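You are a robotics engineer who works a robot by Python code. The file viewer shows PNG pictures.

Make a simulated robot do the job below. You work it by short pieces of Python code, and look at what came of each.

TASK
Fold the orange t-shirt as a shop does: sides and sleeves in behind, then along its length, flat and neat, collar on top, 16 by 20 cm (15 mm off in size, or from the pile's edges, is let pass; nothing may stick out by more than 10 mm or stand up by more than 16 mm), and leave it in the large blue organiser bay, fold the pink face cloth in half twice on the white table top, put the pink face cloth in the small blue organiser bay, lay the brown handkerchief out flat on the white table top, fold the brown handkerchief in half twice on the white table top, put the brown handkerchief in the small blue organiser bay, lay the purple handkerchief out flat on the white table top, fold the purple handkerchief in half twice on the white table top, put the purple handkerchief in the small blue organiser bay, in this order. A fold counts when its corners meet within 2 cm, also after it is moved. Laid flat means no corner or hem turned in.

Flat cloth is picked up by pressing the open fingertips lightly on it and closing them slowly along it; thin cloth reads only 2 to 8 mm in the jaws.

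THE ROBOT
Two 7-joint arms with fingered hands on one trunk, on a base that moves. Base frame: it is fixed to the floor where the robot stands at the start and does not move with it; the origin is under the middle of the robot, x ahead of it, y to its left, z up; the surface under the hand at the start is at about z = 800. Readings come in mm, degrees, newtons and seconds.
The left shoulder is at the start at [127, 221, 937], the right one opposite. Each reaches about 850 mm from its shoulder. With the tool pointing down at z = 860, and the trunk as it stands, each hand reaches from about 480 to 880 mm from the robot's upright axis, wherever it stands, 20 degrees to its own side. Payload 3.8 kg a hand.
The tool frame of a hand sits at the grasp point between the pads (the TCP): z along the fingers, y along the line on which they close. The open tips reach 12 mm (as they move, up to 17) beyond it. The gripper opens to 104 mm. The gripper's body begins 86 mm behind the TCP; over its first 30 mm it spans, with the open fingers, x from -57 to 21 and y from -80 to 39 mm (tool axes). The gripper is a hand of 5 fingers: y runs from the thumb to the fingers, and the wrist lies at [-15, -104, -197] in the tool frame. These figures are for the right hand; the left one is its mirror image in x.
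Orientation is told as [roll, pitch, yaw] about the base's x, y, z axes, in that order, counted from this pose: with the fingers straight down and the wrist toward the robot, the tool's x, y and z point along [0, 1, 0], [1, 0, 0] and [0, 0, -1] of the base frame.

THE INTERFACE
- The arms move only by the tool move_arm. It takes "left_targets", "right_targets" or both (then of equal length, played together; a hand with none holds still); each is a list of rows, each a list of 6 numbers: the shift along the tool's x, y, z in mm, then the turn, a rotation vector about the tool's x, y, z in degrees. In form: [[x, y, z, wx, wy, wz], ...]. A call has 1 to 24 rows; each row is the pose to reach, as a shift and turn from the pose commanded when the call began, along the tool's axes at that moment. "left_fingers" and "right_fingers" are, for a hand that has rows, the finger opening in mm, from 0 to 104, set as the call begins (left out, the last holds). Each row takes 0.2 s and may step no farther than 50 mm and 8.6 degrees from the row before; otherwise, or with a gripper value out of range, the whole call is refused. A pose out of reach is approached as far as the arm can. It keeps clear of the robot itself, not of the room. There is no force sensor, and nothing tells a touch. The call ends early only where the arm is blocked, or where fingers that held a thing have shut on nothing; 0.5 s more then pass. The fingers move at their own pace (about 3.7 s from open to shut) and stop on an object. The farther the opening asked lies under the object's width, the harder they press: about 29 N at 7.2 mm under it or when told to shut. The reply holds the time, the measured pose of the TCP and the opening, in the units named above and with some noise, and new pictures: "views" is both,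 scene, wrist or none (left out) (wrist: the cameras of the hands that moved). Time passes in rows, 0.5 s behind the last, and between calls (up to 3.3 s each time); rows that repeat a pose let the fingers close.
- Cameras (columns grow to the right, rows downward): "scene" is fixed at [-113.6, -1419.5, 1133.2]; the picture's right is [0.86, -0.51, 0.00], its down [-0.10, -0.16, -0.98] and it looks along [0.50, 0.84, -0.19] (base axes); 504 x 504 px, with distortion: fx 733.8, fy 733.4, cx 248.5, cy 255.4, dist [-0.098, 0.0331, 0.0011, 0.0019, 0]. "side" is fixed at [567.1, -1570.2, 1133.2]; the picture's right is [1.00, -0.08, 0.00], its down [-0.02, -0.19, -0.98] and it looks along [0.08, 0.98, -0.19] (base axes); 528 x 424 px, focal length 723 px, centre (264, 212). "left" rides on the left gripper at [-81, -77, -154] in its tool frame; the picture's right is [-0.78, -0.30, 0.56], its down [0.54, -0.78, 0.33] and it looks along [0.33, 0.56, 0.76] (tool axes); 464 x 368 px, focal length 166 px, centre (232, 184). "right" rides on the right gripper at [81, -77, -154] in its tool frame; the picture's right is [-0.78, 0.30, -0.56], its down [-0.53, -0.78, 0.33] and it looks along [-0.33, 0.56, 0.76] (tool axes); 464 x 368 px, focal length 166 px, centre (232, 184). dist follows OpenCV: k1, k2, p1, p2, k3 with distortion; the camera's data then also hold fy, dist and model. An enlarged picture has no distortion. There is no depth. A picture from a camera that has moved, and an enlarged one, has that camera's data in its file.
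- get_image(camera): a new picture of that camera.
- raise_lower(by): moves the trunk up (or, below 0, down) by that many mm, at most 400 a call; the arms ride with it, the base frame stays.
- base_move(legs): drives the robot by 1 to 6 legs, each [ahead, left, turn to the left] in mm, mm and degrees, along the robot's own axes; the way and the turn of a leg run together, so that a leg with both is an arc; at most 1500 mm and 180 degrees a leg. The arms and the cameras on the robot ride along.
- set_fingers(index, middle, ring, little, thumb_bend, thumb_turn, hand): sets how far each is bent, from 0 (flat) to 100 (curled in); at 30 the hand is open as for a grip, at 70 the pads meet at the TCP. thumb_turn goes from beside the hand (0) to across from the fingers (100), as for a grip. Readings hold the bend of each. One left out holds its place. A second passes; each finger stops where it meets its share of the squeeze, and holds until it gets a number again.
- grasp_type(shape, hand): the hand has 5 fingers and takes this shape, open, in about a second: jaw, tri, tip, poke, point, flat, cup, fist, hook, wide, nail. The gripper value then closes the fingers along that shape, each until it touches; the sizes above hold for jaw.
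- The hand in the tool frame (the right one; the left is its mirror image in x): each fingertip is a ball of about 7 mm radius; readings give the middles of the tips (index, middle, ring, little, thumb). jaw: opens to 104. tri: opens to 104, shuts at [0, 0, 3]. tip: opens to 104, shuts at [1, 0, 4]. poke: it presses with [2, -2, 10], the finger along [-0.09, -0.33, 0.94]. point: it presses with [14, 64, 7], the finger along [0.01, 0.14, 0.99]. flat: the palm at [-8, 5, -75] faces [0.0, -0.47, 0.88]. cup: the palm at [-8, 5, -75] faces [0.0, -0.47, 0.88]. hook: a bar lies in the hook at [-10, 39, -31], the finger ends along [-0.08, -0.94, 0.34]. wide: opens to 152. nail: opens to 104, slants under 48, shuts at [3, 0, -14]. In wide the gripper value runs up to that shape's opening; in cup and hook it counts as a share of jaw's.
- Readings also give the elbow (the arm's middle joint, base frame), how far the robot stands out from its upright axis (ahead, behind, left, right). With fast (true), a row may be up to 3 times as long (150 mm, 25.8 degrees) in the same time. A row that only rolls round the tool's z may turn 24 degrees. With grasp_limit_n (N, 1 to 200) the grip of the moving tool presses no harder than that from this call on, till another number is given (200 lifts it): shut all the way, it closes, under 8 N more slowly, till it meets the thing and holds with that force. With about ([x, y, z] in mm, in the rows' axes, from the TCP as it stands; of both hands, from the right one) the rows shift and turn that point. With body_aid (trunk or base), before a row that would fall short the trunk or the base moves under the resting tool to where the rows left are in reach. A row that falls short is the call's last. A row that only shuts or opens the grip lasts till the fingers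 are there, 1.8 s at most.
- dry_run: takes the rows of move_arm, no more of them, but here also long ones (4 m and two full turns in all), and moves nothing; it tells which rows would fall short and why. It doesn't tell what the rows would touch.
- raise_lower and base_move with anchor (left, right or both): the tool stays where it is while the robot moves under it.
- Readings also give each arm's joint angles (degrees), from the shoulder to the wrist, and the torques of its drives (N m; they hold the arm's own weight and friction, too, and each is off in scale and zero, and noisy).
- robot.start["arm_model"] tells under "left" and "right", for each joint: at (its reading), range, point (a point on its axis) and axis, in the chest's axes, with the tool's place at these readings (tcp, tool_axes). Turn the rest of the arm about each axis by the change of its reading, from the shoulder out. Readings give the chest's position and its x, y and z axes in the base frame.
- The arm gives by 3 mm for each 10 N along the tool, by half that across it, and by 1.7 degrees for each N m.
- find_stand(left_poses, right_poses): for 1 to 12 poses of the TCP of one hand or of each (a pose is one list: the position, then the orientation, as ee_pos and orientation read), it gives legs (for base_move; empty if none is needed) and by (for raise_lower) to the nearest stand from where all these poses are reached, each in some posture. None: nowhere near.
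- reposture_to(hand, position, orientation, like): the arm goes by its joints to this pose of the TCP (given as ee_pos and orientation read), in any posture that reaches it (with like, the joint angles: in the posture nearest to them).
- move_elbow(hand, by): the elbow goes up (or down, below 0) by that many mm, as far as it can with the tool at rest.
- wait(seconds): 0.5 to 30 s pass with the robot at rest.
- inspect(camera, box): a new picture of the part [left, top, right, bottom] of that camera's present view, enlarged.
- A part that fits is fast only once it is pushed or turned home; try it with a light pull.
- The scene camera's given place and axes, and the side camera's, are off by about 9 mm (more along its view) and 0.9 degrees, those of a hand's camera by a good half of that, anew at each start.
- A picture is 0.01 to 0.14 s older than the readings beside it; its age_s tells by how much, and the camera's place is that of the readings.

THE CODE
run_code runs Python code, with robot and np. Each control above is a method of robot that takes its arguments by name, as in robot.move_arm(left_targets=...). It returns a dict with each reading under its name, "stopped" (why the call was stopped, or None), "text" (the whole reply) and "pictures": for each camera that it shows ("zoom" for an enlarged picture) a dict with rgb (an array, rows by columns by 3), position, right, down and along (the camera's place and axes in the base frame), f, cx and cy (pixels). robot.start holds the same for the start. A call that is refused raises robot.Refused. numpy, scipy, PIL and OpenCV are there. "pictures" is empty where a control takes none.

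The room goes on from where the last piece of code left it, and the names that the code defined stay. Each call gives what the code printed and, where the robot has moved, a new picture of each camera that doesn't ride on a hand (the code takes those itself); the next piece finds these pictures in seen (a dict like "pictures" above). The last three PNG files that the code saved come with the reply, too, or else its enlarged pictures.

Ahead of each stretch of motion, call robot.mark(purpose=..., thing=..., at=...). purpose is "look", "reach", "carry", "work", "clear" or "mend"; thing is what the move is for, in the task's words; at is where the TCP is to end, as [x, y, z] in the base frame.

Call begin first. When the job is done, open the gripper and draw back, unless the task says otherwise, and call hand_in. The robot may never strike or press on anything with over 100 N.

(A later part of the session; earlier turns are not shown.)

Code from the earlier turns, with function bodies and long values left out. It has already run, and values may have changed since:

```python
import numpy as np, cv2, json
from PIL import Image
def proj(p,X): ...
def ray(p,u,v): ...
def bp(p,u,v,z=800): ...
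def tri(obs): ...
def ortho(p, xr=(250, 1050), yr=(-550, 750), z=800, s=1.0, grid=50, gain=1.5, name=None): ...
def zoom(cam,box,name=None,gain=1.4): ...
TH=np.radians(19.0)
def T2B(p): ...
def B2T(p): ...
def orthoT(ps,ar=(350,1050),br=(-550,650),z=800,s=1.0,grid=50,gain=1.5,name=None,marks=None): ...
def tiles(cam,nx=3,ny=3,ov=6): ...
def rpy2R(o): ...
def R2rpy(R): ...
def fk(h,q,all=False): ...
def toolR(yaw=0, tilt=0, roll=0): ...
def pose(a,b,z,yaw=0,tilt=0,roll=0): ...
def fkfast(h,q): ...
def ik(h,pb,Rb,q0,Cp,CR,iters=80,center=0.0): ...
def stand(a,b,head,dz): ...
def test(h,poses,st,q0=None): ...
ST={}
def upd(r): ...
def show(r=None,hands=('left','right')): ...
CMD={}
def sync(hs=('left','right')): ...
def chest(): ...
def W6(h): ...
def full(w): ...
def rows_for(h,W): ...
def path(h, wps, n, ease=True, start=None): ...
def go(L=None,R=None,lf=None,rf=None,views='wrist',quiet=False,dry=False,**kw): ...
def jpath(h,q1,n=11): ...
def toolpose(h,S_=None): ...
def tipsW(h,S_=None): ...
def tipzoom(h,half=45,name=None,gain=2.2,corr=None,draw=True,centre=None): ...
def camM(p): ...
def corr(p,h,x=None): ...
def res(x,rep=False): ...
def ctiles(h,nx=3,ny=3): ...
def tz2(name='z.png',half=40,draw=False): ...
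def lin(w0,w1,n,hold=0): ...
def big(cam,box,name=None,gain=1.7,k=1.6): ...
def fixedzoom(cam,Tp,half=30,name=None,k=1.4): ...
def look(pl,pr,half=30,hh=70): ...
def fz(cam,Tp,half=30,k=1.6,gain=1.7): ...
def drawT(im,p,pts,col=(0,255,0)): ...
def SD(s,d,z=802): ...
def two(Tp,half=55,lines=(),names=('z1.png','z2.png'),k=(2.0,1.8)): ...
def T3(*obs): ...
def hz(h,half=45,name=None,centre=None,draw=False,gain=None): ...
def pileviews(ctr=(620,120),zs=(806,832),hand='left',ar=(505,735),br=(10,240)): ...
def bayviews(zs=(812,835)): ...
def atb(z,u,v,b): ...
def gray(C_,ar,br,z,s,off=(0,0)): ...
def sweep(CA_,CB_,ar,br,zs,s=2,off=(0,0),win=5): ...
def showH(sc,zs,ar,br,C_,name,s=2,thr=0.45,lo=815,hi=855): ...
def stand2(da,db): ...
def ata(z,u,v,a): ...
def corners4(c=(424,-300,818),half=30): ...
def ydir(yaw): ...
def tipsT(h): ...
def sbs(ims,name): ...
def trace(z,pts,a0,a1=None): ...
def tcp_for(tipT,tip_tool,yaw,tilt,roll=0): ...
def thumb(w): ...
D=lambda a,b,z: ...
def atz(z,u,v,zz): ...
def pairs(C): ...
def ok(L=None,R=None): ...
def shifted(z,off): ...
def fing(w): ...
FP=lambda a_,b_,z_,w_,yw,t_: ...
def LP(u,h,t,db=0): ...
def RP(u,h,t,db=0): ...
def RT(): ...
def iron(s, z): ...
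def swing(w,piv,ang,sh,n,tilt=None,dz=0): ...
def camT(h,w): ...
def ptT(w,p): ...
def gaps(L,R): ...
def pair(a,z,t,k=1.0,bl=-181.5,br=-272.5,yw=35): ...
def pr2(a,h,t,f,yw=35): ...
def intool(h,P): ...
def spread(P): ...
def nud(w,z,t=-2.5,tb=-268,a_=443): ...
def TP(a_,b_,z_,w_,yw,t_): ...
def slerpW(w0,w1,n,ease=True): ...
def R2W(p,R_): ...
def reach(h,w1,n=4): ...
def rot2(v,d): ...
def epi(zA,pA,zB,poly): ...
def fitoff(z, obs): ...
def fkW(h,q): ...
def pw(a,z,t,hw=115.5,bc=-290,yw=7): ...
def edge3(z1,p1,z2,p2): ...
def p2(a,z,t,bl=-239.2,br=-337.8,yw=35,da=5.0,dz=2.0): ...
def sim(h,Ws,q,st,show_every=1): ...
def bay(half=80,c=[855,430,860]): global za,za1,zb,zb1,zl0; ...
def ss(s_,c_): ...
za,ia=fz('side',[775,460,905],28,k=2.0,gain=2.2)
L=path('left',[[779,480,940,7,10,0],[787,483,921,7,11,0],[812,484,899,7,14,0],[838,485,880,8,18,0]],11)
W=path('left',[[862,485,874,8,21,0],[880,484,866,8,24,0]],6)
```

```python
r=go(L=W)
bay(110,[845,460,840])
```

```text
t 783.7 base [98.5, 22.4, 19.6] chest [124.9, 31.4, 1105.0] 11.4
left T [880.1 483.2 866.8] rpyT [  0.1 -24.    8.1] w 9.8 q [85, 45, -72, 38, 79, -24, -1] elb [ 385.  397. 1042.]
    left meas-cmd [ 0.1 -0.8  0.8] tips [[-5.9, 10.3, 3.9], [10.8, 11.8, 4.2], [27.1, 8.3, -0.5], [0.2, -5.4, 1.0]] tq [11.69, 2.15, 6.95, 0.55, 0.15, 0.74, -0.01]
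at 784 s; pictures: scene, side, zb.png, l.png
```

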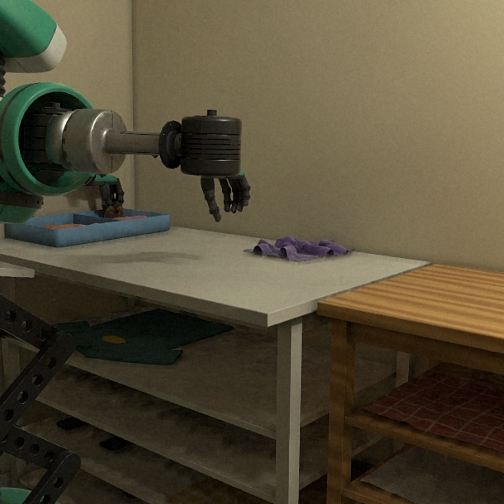

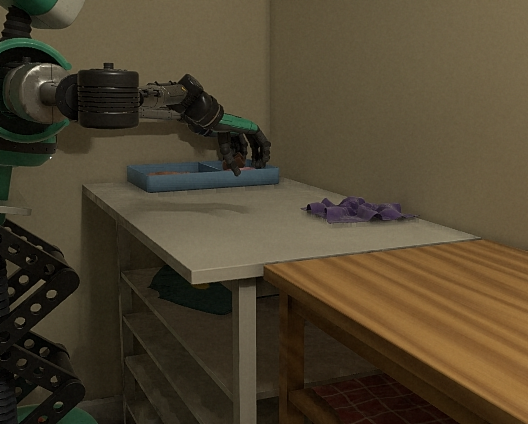

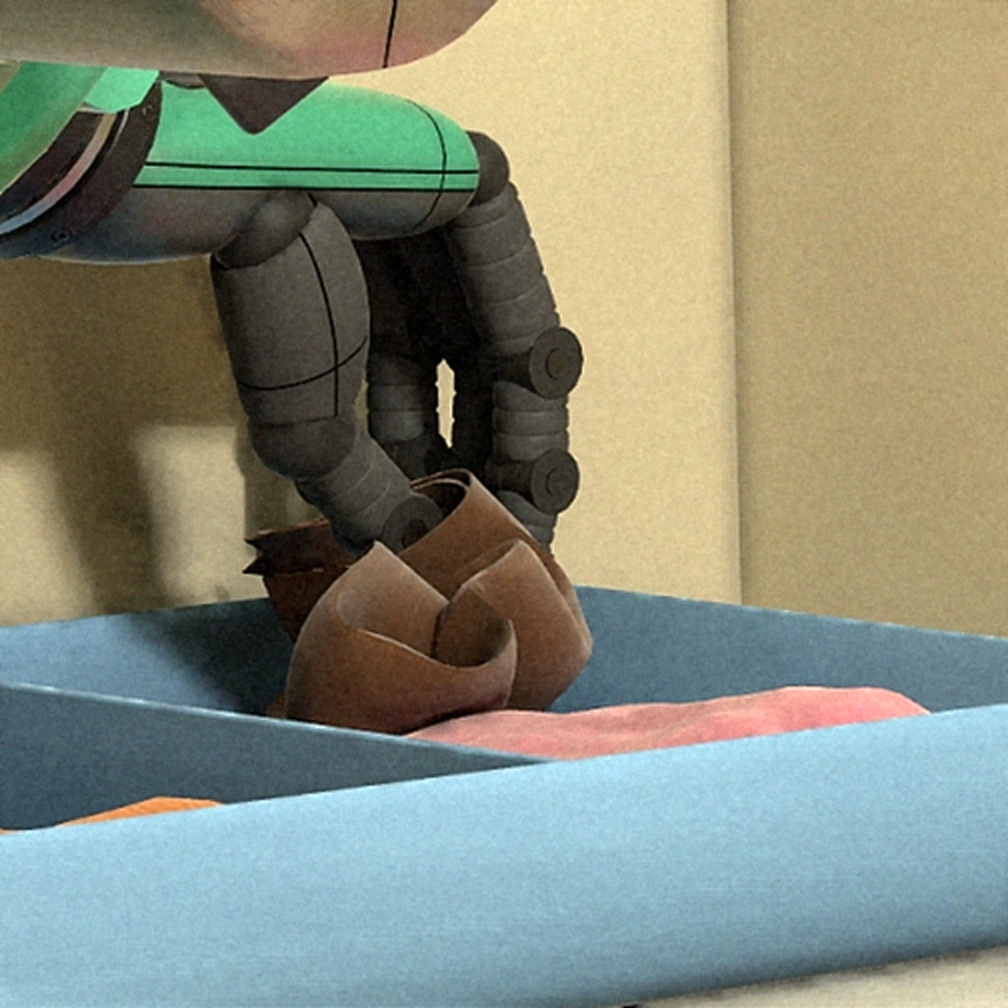

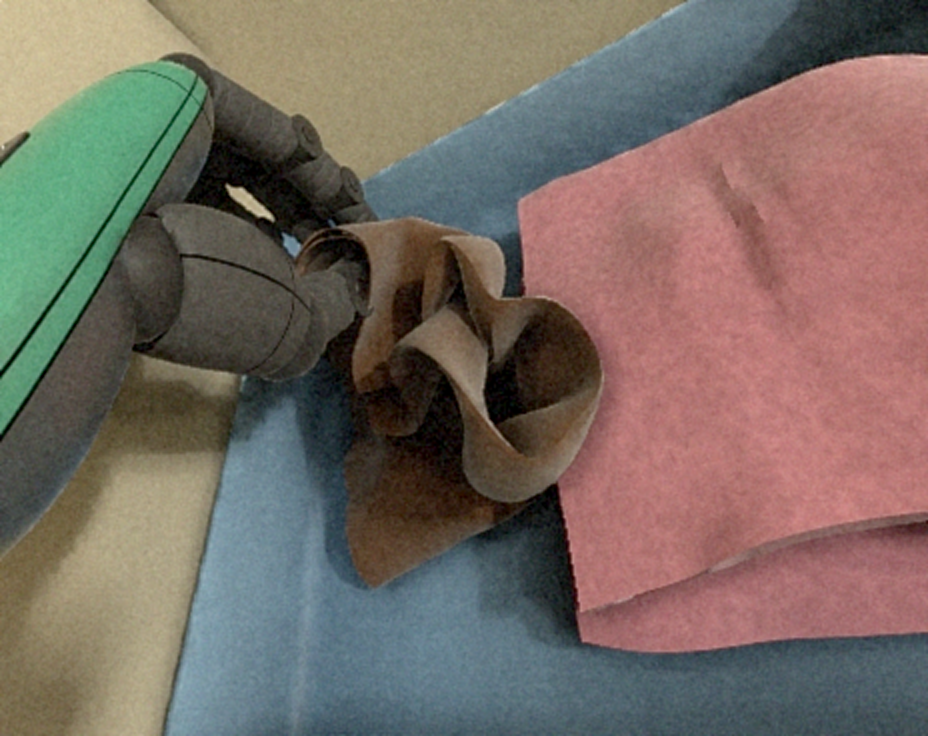

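```python
def pose6(w):
    from scipy.spatial.transform import Rotation as Rr
    w=full(w); R_=toolR(*w[3:]); Rb=np.array([[0,1,0],[1,0,0],[0,0,-1]]).T
    e=Rr.from_matrix(R_@Rb.T).as_euler('xyz',degrees=True)
    return T2B(w[:3]).tolist()+e.tolist()
print(pose6(W6('left')))
Lp=[pose6([880,430,950,-5,38,0]),pose6([797,430,858,-5,22,0])]
Rp=[pose6([880,333,950,55,38,0]),pose6([797,333,858,55,22,0])]
rr=robot.find_stand(left_poses=Lp,right_poses=Rp); print(rr['text'])
print(robot.start['text'][:1500])
z=robot.inspect(camera='side',box=[0,212,264,424])['pictures']['zoom']; Image.fromarray(np.clip(cv2.resize(z['rgb'],None,fx=2,fy=2)*2.5,0,255).astype(np.uint8)).save('z1.png')
z=robot.inspect(camera='scene',box=[0,252,252,504])['pictures']['zoom']; Image.fromarray(np.clip(cv2.resize(z['rgb'],None,fx=2,fy=2)*2.5,0,255).astype(np.uint8)).save('z2.png')
```

```text
[674.481359770135, 744.1309665123673, 866.0, 3.1805546814635168e-15, -23.999999999999982, 26.999999999999996]
legs: [[75.0, 150.0, 0.0], [0.0, 0.0, 15.0]]
by: -100.0
clock: 0.0
left_ee_pos: [410.3, 432.7, 1025.7]
left_orientation: [-0.2, -0.3, 0.1]
left_width: 103.7
left_shape: jaw
left_bend: [30.0, 30.0, 30.0, 30.0, 30.0, 97.0]
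left_fingertips: [[-5.1, 58.9, 3.2], [10.7, 59.7, 4.7], [28.4, 59.5, 1.0], [43.1, 56.9, -17.9], [-0.6, -59.0, 1.6]]
left_joint angles: [-45.1, 86.1, 126.2, 109.8, 98.0, -107.7, 17.8]
left_joint torques: [2.73, 3.48, 6.28, -0.91, -0.31, 0.55, 0.02]
left_elbow: [124.1, 514.1, 955.0]
right_ee_pos: [593.0, 8.9, 1035.4]
right_orientation: [-0.4, 0.3, 0.0]
right_width: 103.7
right_shape: jaw
right_bend: [30.0, 30.0, 30.0, 30.0, 30.0, 97.0]
right_fingertips: [[5.8, 57.9, 2.8], [-10.8, 58.7, 4.1], [-28.1, 58.9, -0.3], [-43.8, 55.4, -18.9], [-0.1, -59.6, 2.1]]
right_joint angles: [146.6, 16.7, -80.4, 79.2, -96.1, 97.6, -118.6]
right_joint torques: [11.93, 2.87, 8.09, -3.57, -0.72, -0.31, 0.06]
right_elbow: [368.0, -277.0, 1095.1]
trunk travel left (down, up): [-50.0, 406.0]
robot x, y, heading: [1.7, 0.2, 0.2]
stands out: [670.0, 320.0, 580.0, 350.0]
chest position: [90.5, 0.3, 953.2]
chest axes: [[0.91, -0.0001, -0.4146], [0.0, 1.0, -0.0001], [0.4146, 0.0001, 0.91]]
at 784 s; pictures: scene, side, z1.png, z2.png
```

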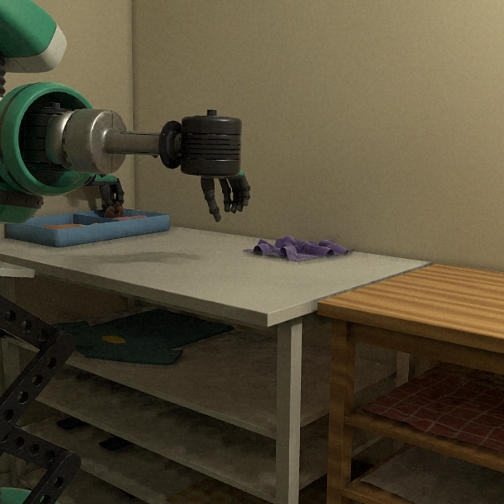

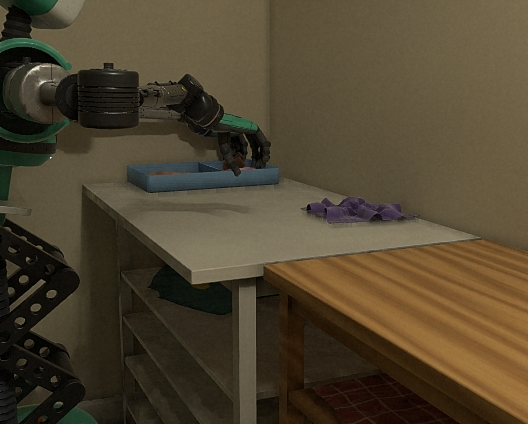

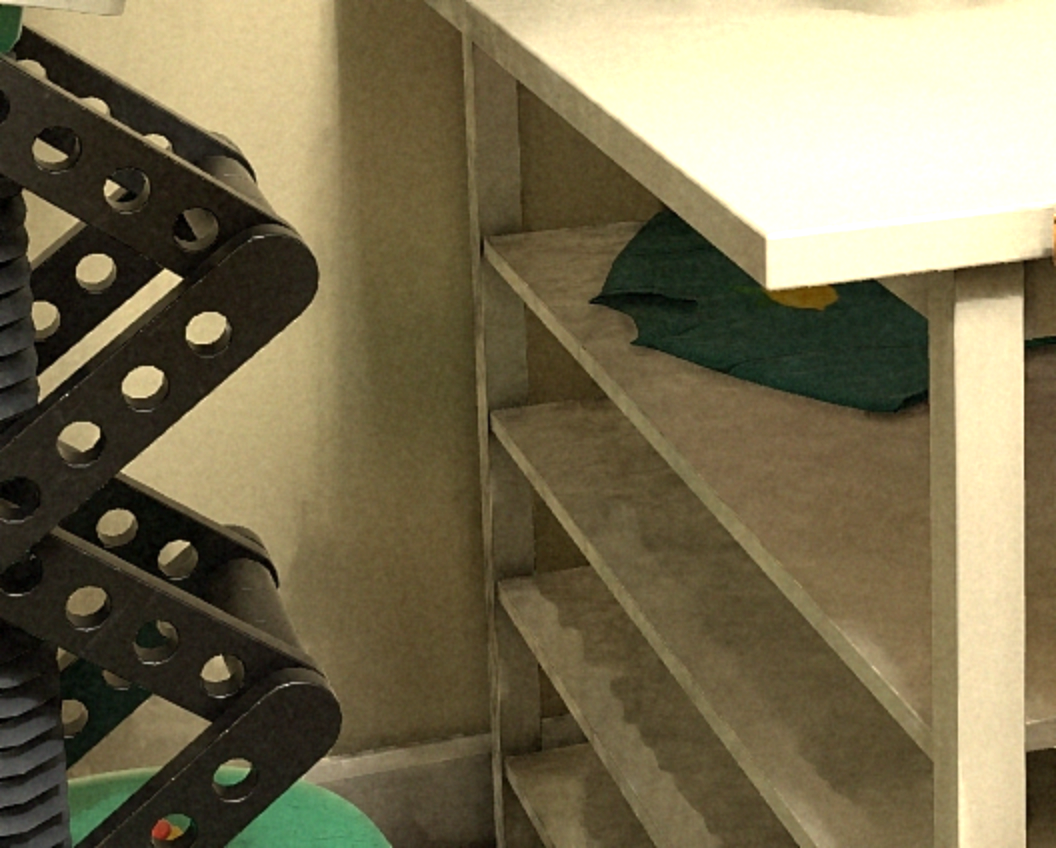

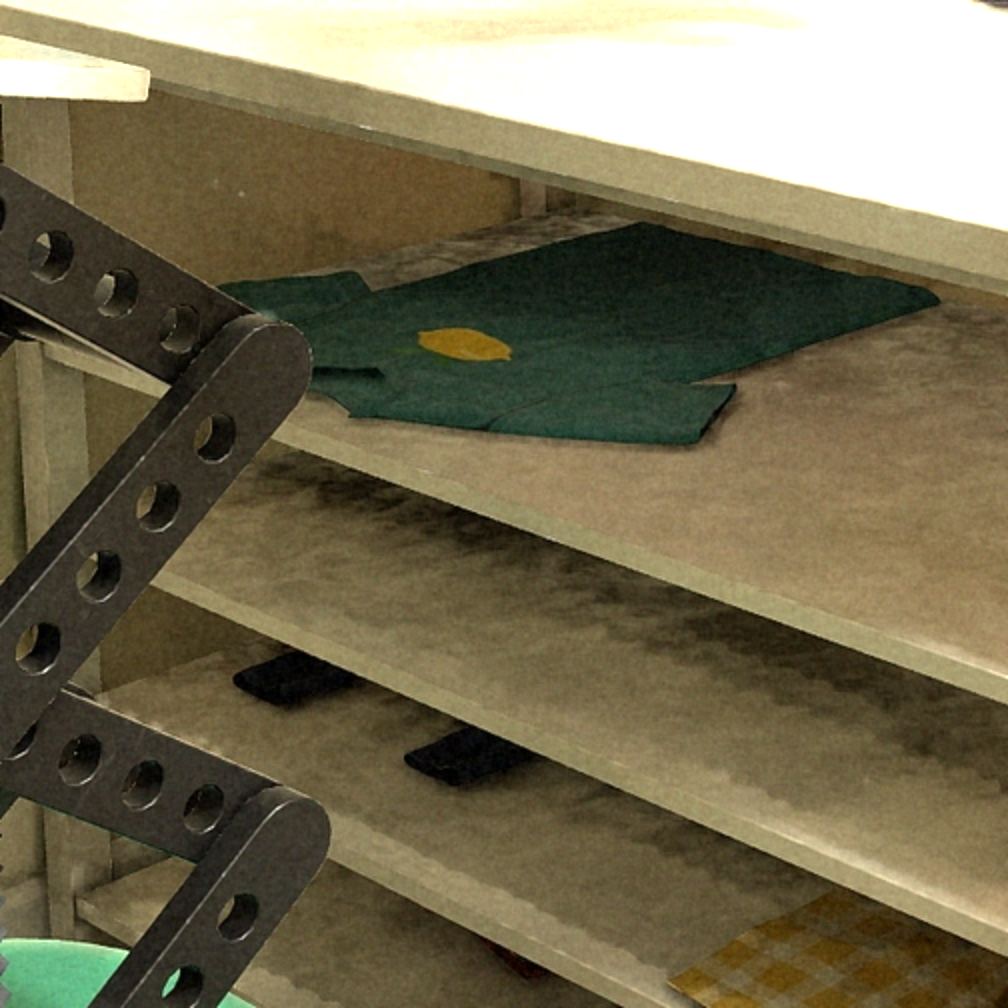

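```python
robot.mark(purpose='mend',thing='brown handkerchief',at=T2B([845,465,1003]).tolist())
W=path('left',[[868,480,915,8,23,0],[845,465,1003,4,24,0]],9)
print(ok(W))
r=go(L=W)
zs,zc=two([835,465,945],45)
zl=hz('left',120,name='l.png',centre=[840,465,950])[0]
```

```text
(True, 'every row is in reach\nleft fingertips at the last pose, as now bent (base frame): [[660.0, 713.0, 1005.0], [654.0, 728.0, 1004.0], [644.0, 742.0, 1007.0], [635.')
t 786.1 base [98.5, 22.4, 19.6] chest [125.0, 31.4, 1104.7] 11.5
left T [ 844.6  464.1 1004.5] rpyT [  0.  -24.2   4. ] w 9.8 q [96, 58, -72, 61, 74, -39, 8] elb [ 343.  444. 1089.]
    left meas-cmd [-0.4 -0.9  1.5] tips [[-5.9, 10.3, 3.9], [10.8, 11.8, 4.2], [27.1, 8.3, -0.5], [0.2, -5.4, 1.0]] tq [10.37, 0.42, 9.04, 0.69, -0.01, 0.82, -0.01]
at 787 s; pictures: scene, side, z1.png, z2.png, l.png
```

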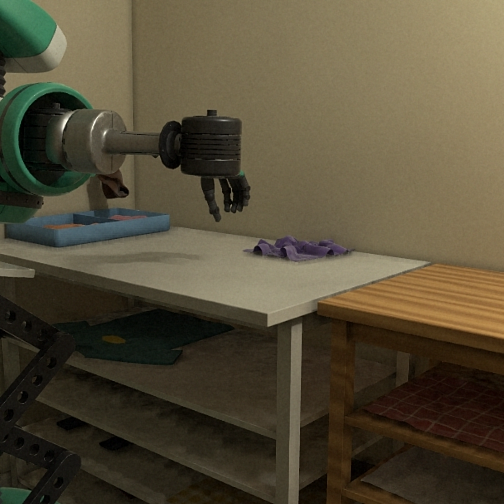

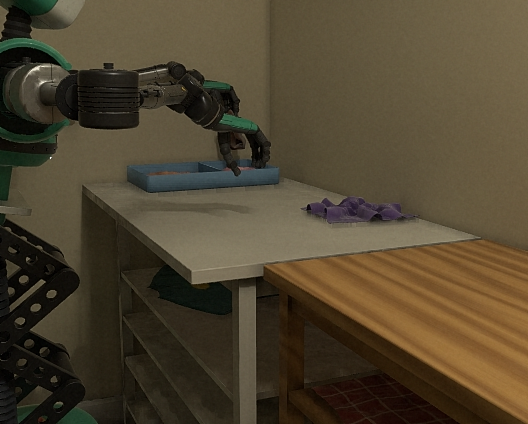

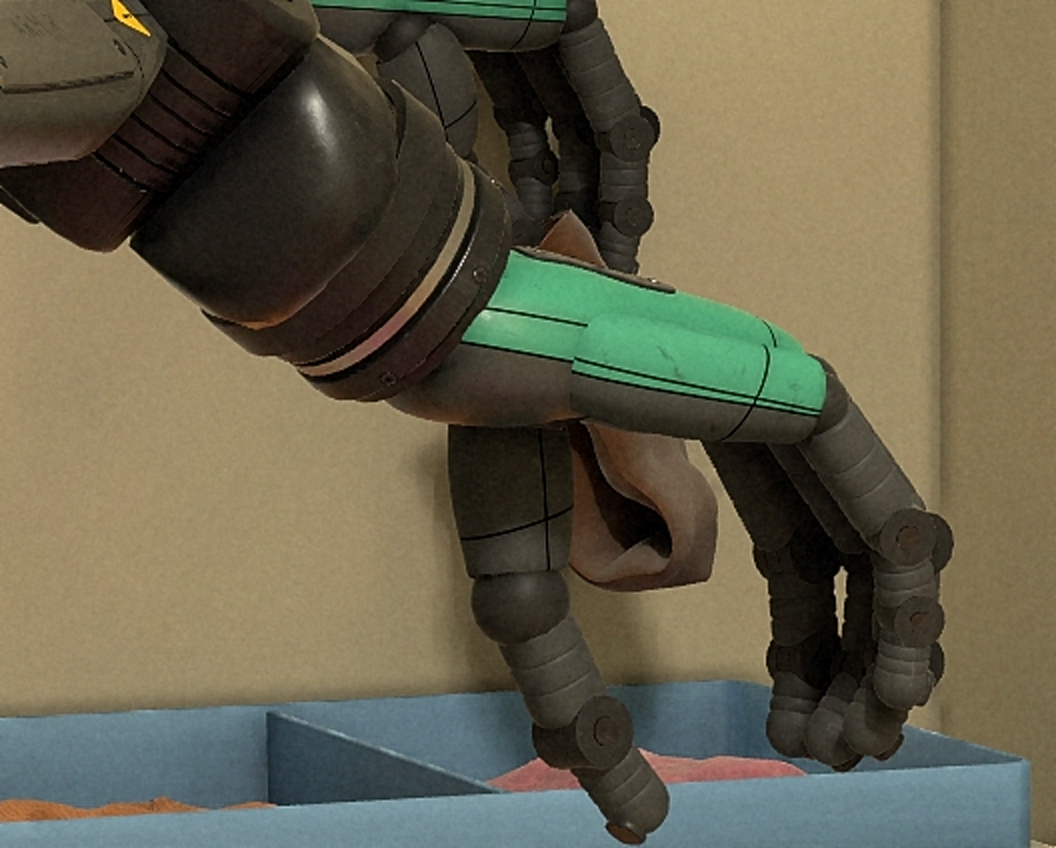

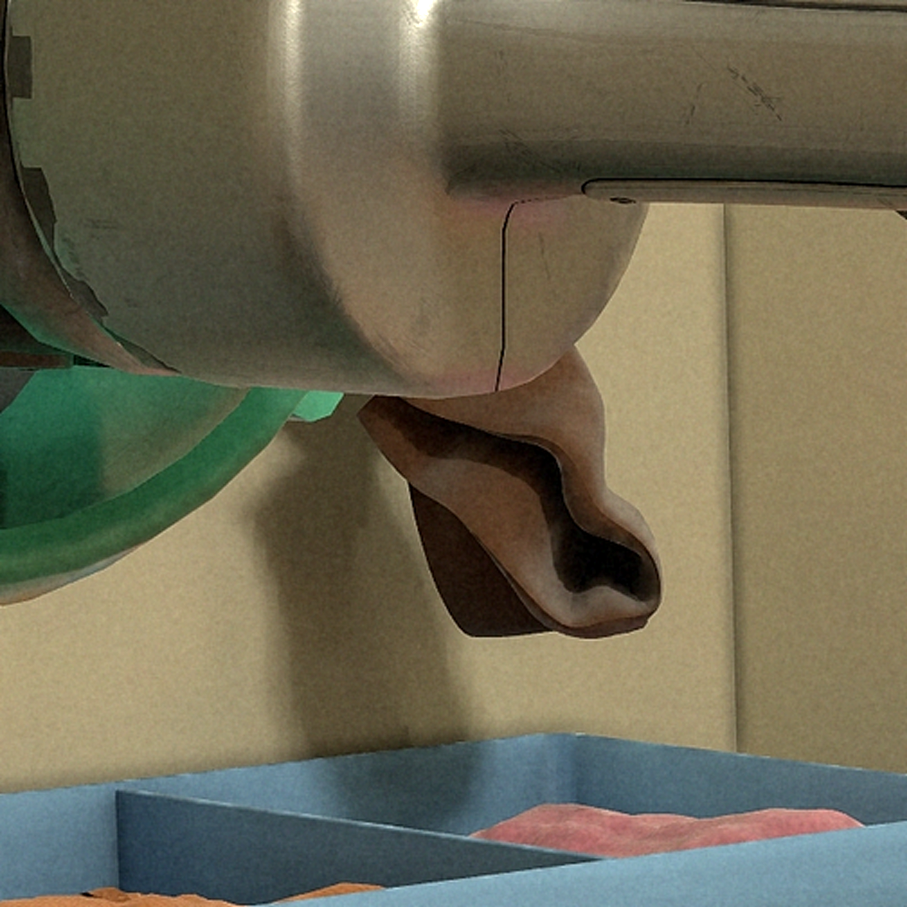

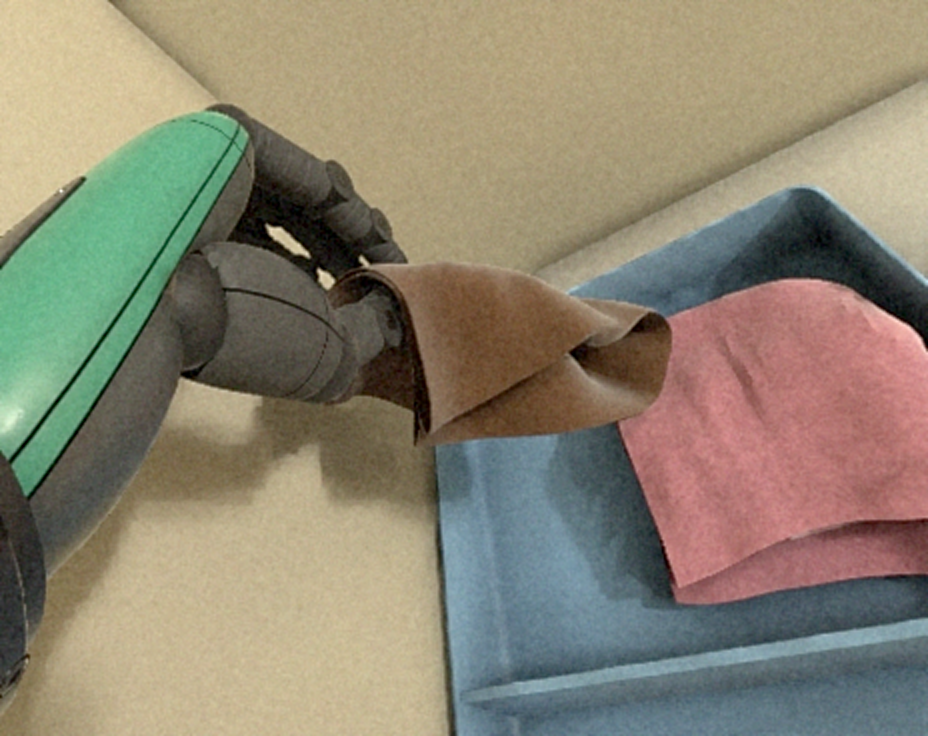

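```python
def baseT():
    x,y,h=ST['robot x, y, heading']; p=B2T([x,y,0]); return p[0],p[1],h-np.degrees(TH)
def leg_to(a,b,h=0.0):
    a0,b0,h0=baseT(); c,s=np.cos(np.radians(h0)),np.sin(np.radians(h0)); da,db=a-a0,b-b0
    return [float(c*da+s*db),float(-s*da+c*db),float(h-h0)]
print(baseT(),leg_to(-82,-295,0.4))
robot.mark(purpose='mend',thing='brown handkerchief',at=T2B([663,181,1004]).tolist())
r=robot.base_move(legs=[leg_to(-82,-295,0.4)]); show(r); sync(); print(baseT())
```

```text
(np.float64(100.42630635637302), np.float64(-10.888847120605236), np.float64(0.6000000000000014)) [-185.39145446421895, -282.1852459873292, -0.2000000000000014]
t 790.4 base [14.8, -301.9, 19.7] chest [41.8, -290.5, 1104.9] 11.4
left T [ 659.6  189.9 1004.5] rpyT [  0.  -24.2   4.2] w 9.8 q [96, 58, -72, 60, 74, -39, 8] elb [ 158.  168. 1089.]
right T [ 437.1 -482.7  925.8] rpyT [ -0.2 -16.   10.4] w 34.1 q [96, 76, -86, 133, 44, -57, 61] elb [  86. -785. 1090.]
(np.float64(-84.29535091174571), np.float64(-290.27046665939963), np.float64(0.6999999999999993))
at 790 s; pictures: scene, side
```

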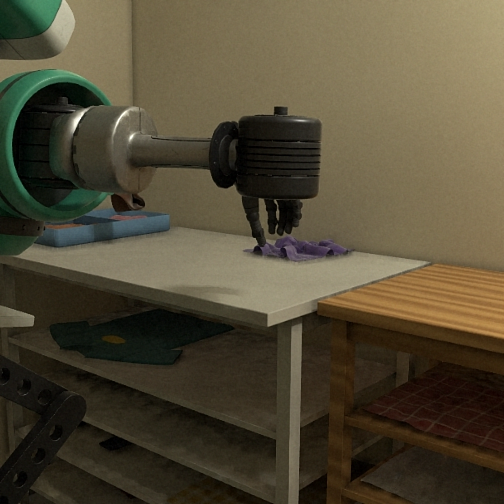

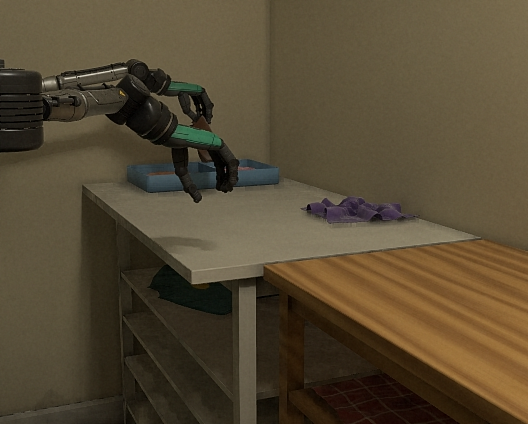

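```python
robot.mark(purpose='mend',thing='brown handkerchief',at=T2B([490,-310,925]).tolist())
W=path('left',[[580,-60,985,2,26,0],[490,-310,928,0,28,0]],18)
print(ok(W)); print(gaps(W[-3:],[W6('right')]*3))
r=go(L=W)
zs,zc=two([480,-315,870],60)
zl=hz('left',120,name='l.png',centre=[490,-320,880])[0]
```

```text
(True, 'every row is in reach\nleft fingertips at the last pose, as now bent (base frame): [[577.0, -136.0, 930.0], [572.0, -120.0, 930.0], [562.0, -106.0, 932.0], [553.')
[88, 70, 58]
t 794.6 base [14.8, -301.9, 19.7] chest [42.0, -290.8, 1105.5] 11.4
left T [ 490.3 -310.1  928. ] rpyT [  0.2 -27.8  -0.1] w 9.8 q [87, 24, -84, 112, 14, -88, 84] elb [ 251.   29. 1033.]
    left meas-cmd [ 0.3 -0.1  0. ] tips [[-5.9, 10.3, 3.9], [10.8, 11.8, 4.2], [27.1, 8.3, -0.5], [0.2, -5.4, 1.0]] tq [9.26, 0.02, 9.69, 0.85, -1.62, 0.14, -0.02]
at 796 s; pictures: scene, side, z1.png, z2.png, l.png
```

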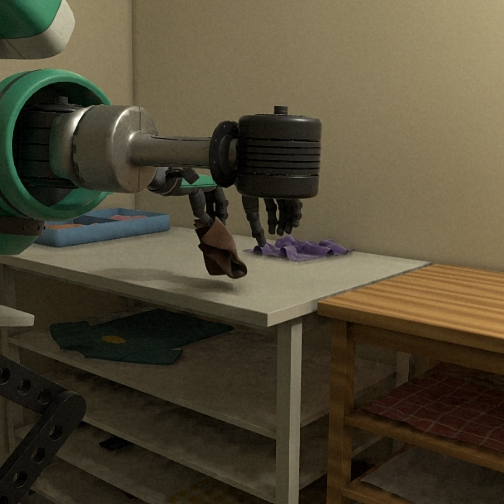

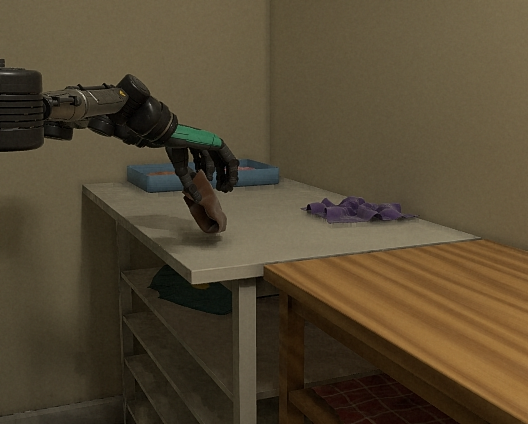

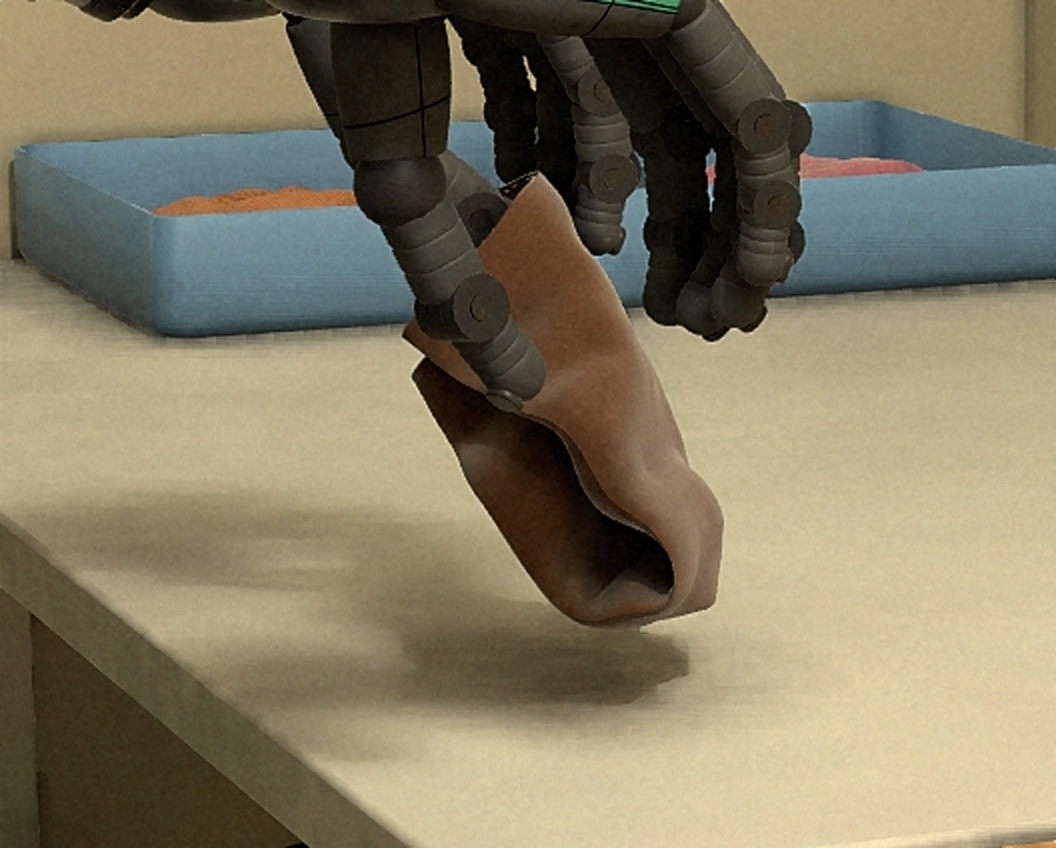

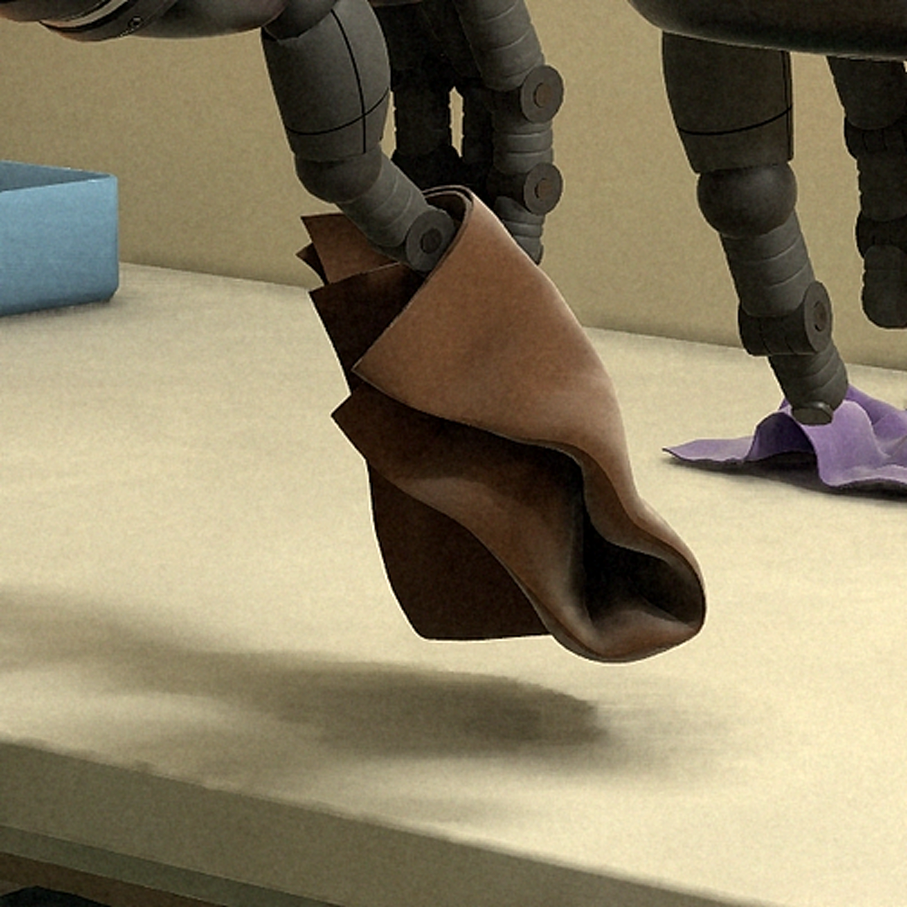

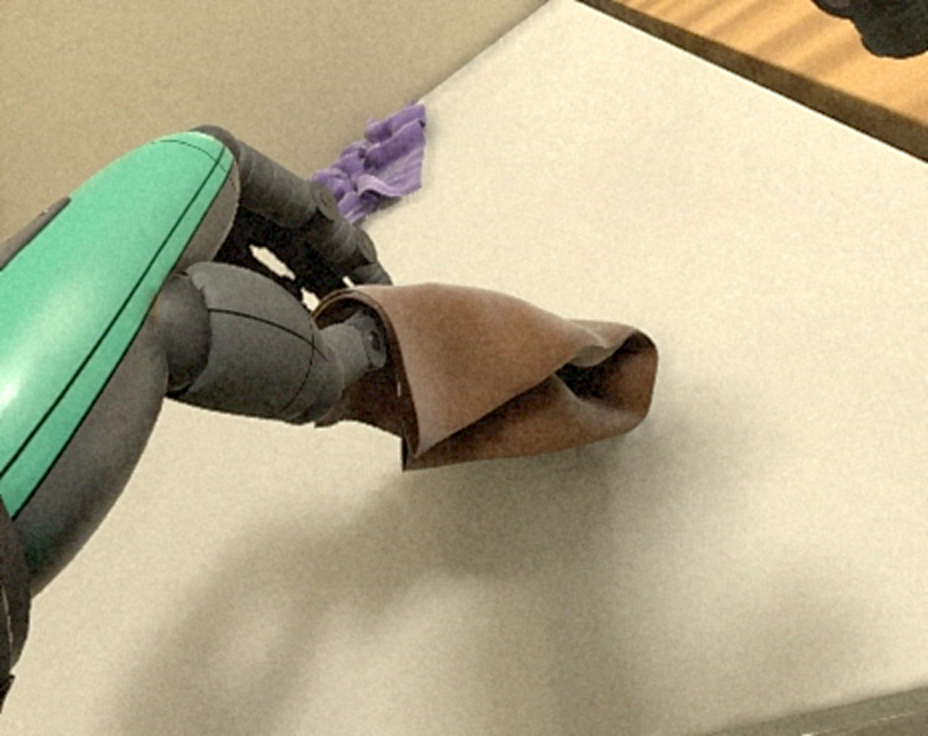

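```python
W=path('left',[[478,-304,901,0,31,0],[443,-286,881,0,36,0],[402,-266,862,0,41,0],[372,-252,842,0,44,0]],12)
print(ok(W))
r=go(L=W)
zs,zc=two([420,-290,820],55)
zl=hz('left',120,name='l.png',centre=[420,-280,815])[0]
```

```text
(True, 'every row is in reach\nleft fingertips at the last pose, as now bent (base frame): [[445.0, -120.0, 847.0], [440.0, -104.0, 847.0], [430.0, -90.0, 848.0], [419.0')
t 799.2 base [14.8, -301.9, 19.7] chest [42.0, -289.7, 1104.3] 11.5
left T [ 371.5 -251.9  842.8] rpyT [ -0.1 -44.1  -0. ] w 9.8 q [76, 36, -108, 132, -27, -101, 101] elb [206.  82. 979.]
    left meas-cmd [-0.5  0.1  0.8] tips [[-5.9, 10.3, 3.9], [10.8, 11.8, 4.2], [27.1, 8.3, -0.5], [0.2, -5.4, 1.0]] tq [6.53, 0.18, 7.09, 2.65, -1.67, -0.18, 0.04]
at 799 s; pictures: scene, side, z1.png, z2.png, l.png
```

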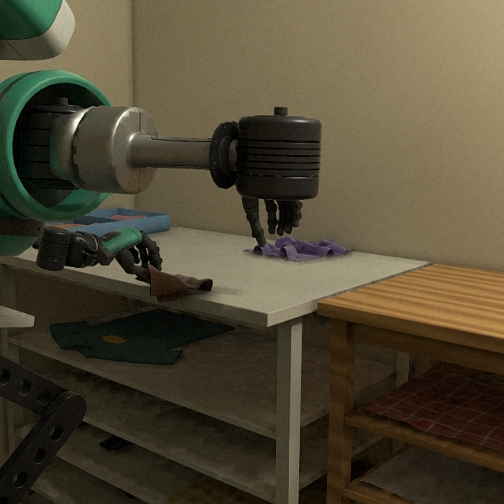

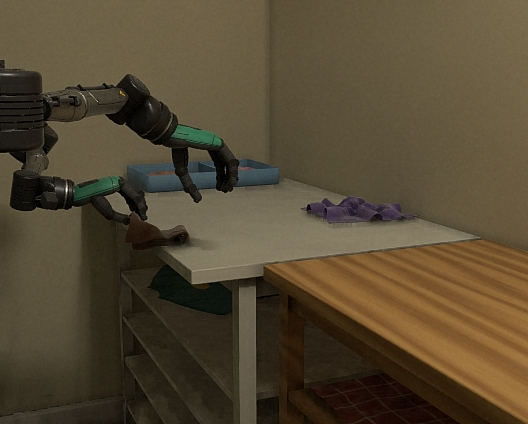

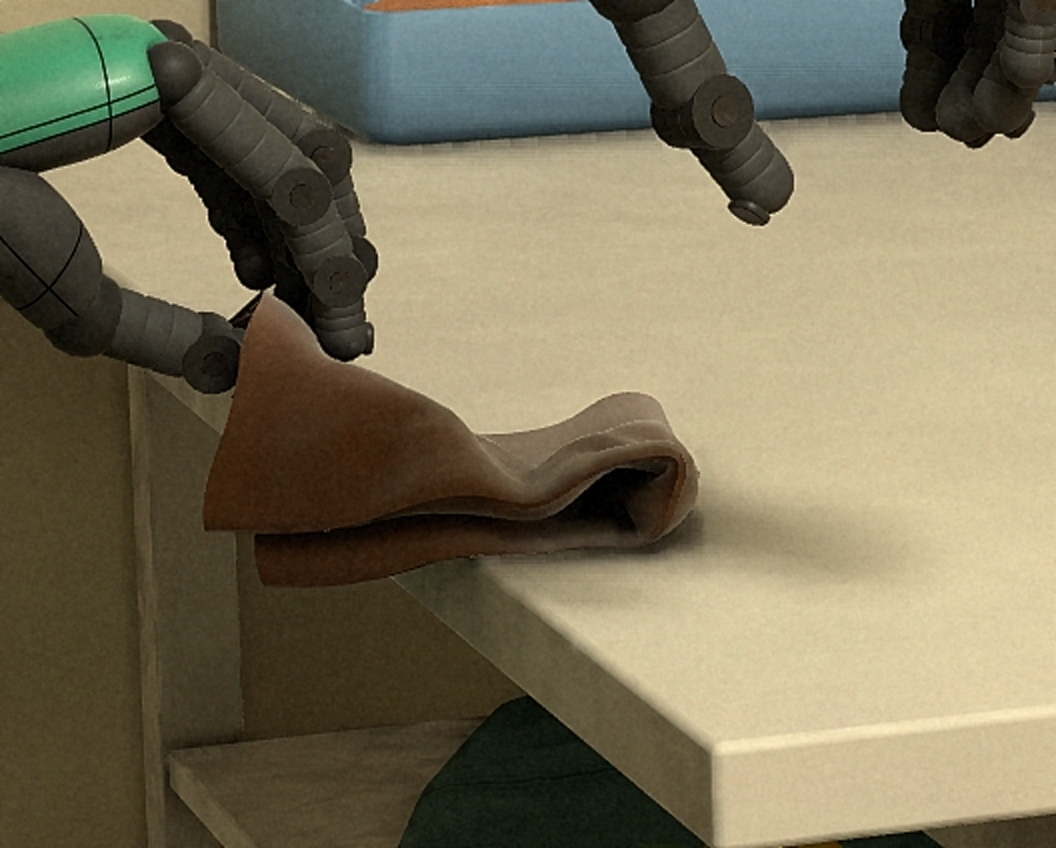

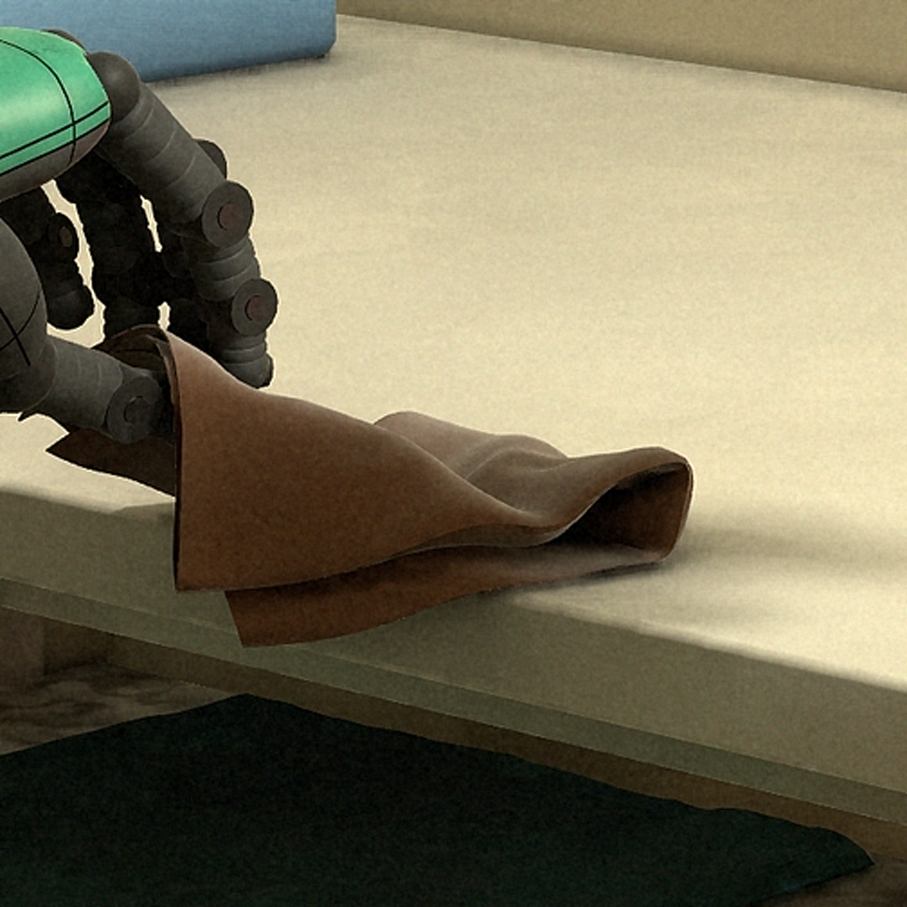

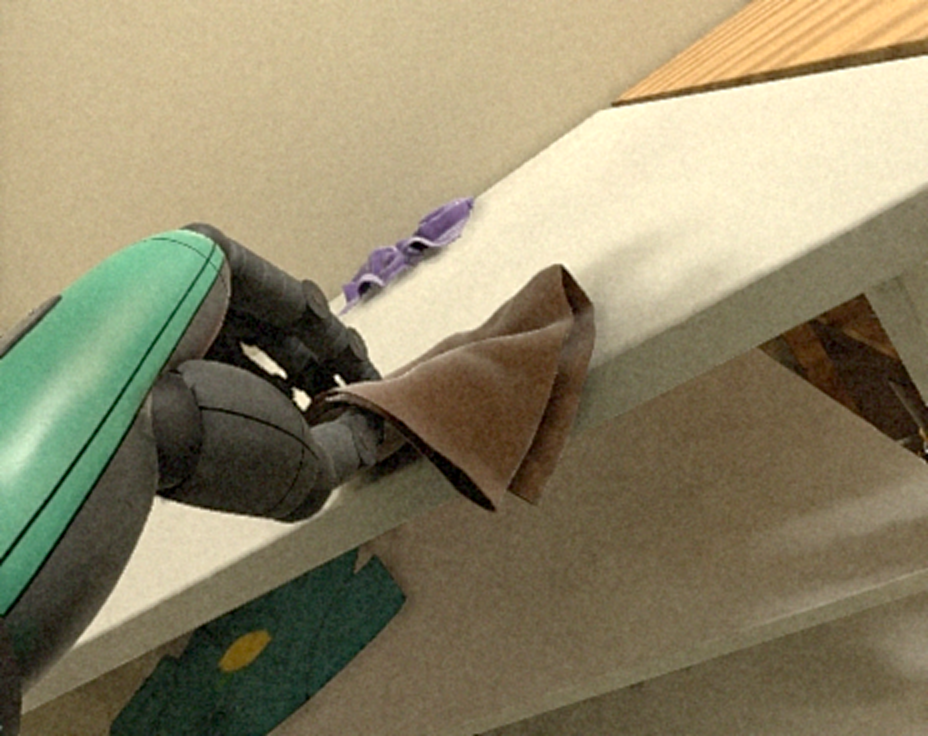

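```python
W=path('left',[[371,-243,826,0,45,0],[371,-236,813,0,45,0]],6)
print(ok(W))
r=go(L=W)
zs,zc=two([420,-270,810],50)
zl=hz('left',120,name='l.png',centre=[420,-270,810])[0]
```

```text
(True, 'every row is in reach\nleft fingertips at the last pose, as now bent (base frame): [[439.0, -105.0, 819.0], [434.0, -89.0, 818.0], [424.0, -75.0, 819.0], [412.0,')
t 800.8 base [14.8, -301.9, 19.7] chest [41.8, -290.1, 1104.9] 11.4
left T [ 371.1 -235.8  812.9] rpyT [ -0.1 -44.7  -0. ] w 9.8 q [74, 38, -112, 130, -32, -98, 105] elb [196.  92. 975.]
    left meas-cmd [ 0.1  0.2 -0.1] tips [[-5.9, 10.3, 3.9], [10.8, 11.8, 4.2], [27.1, 8.3, -0.5], [0.2, -5.4, 1.0]] tq [6.66, -0.18, 7.15, 2.71, -1.59, -0.29, -0.03]
at 801 s; pictures: scene, side, z1.png, z2.png, l.png
```

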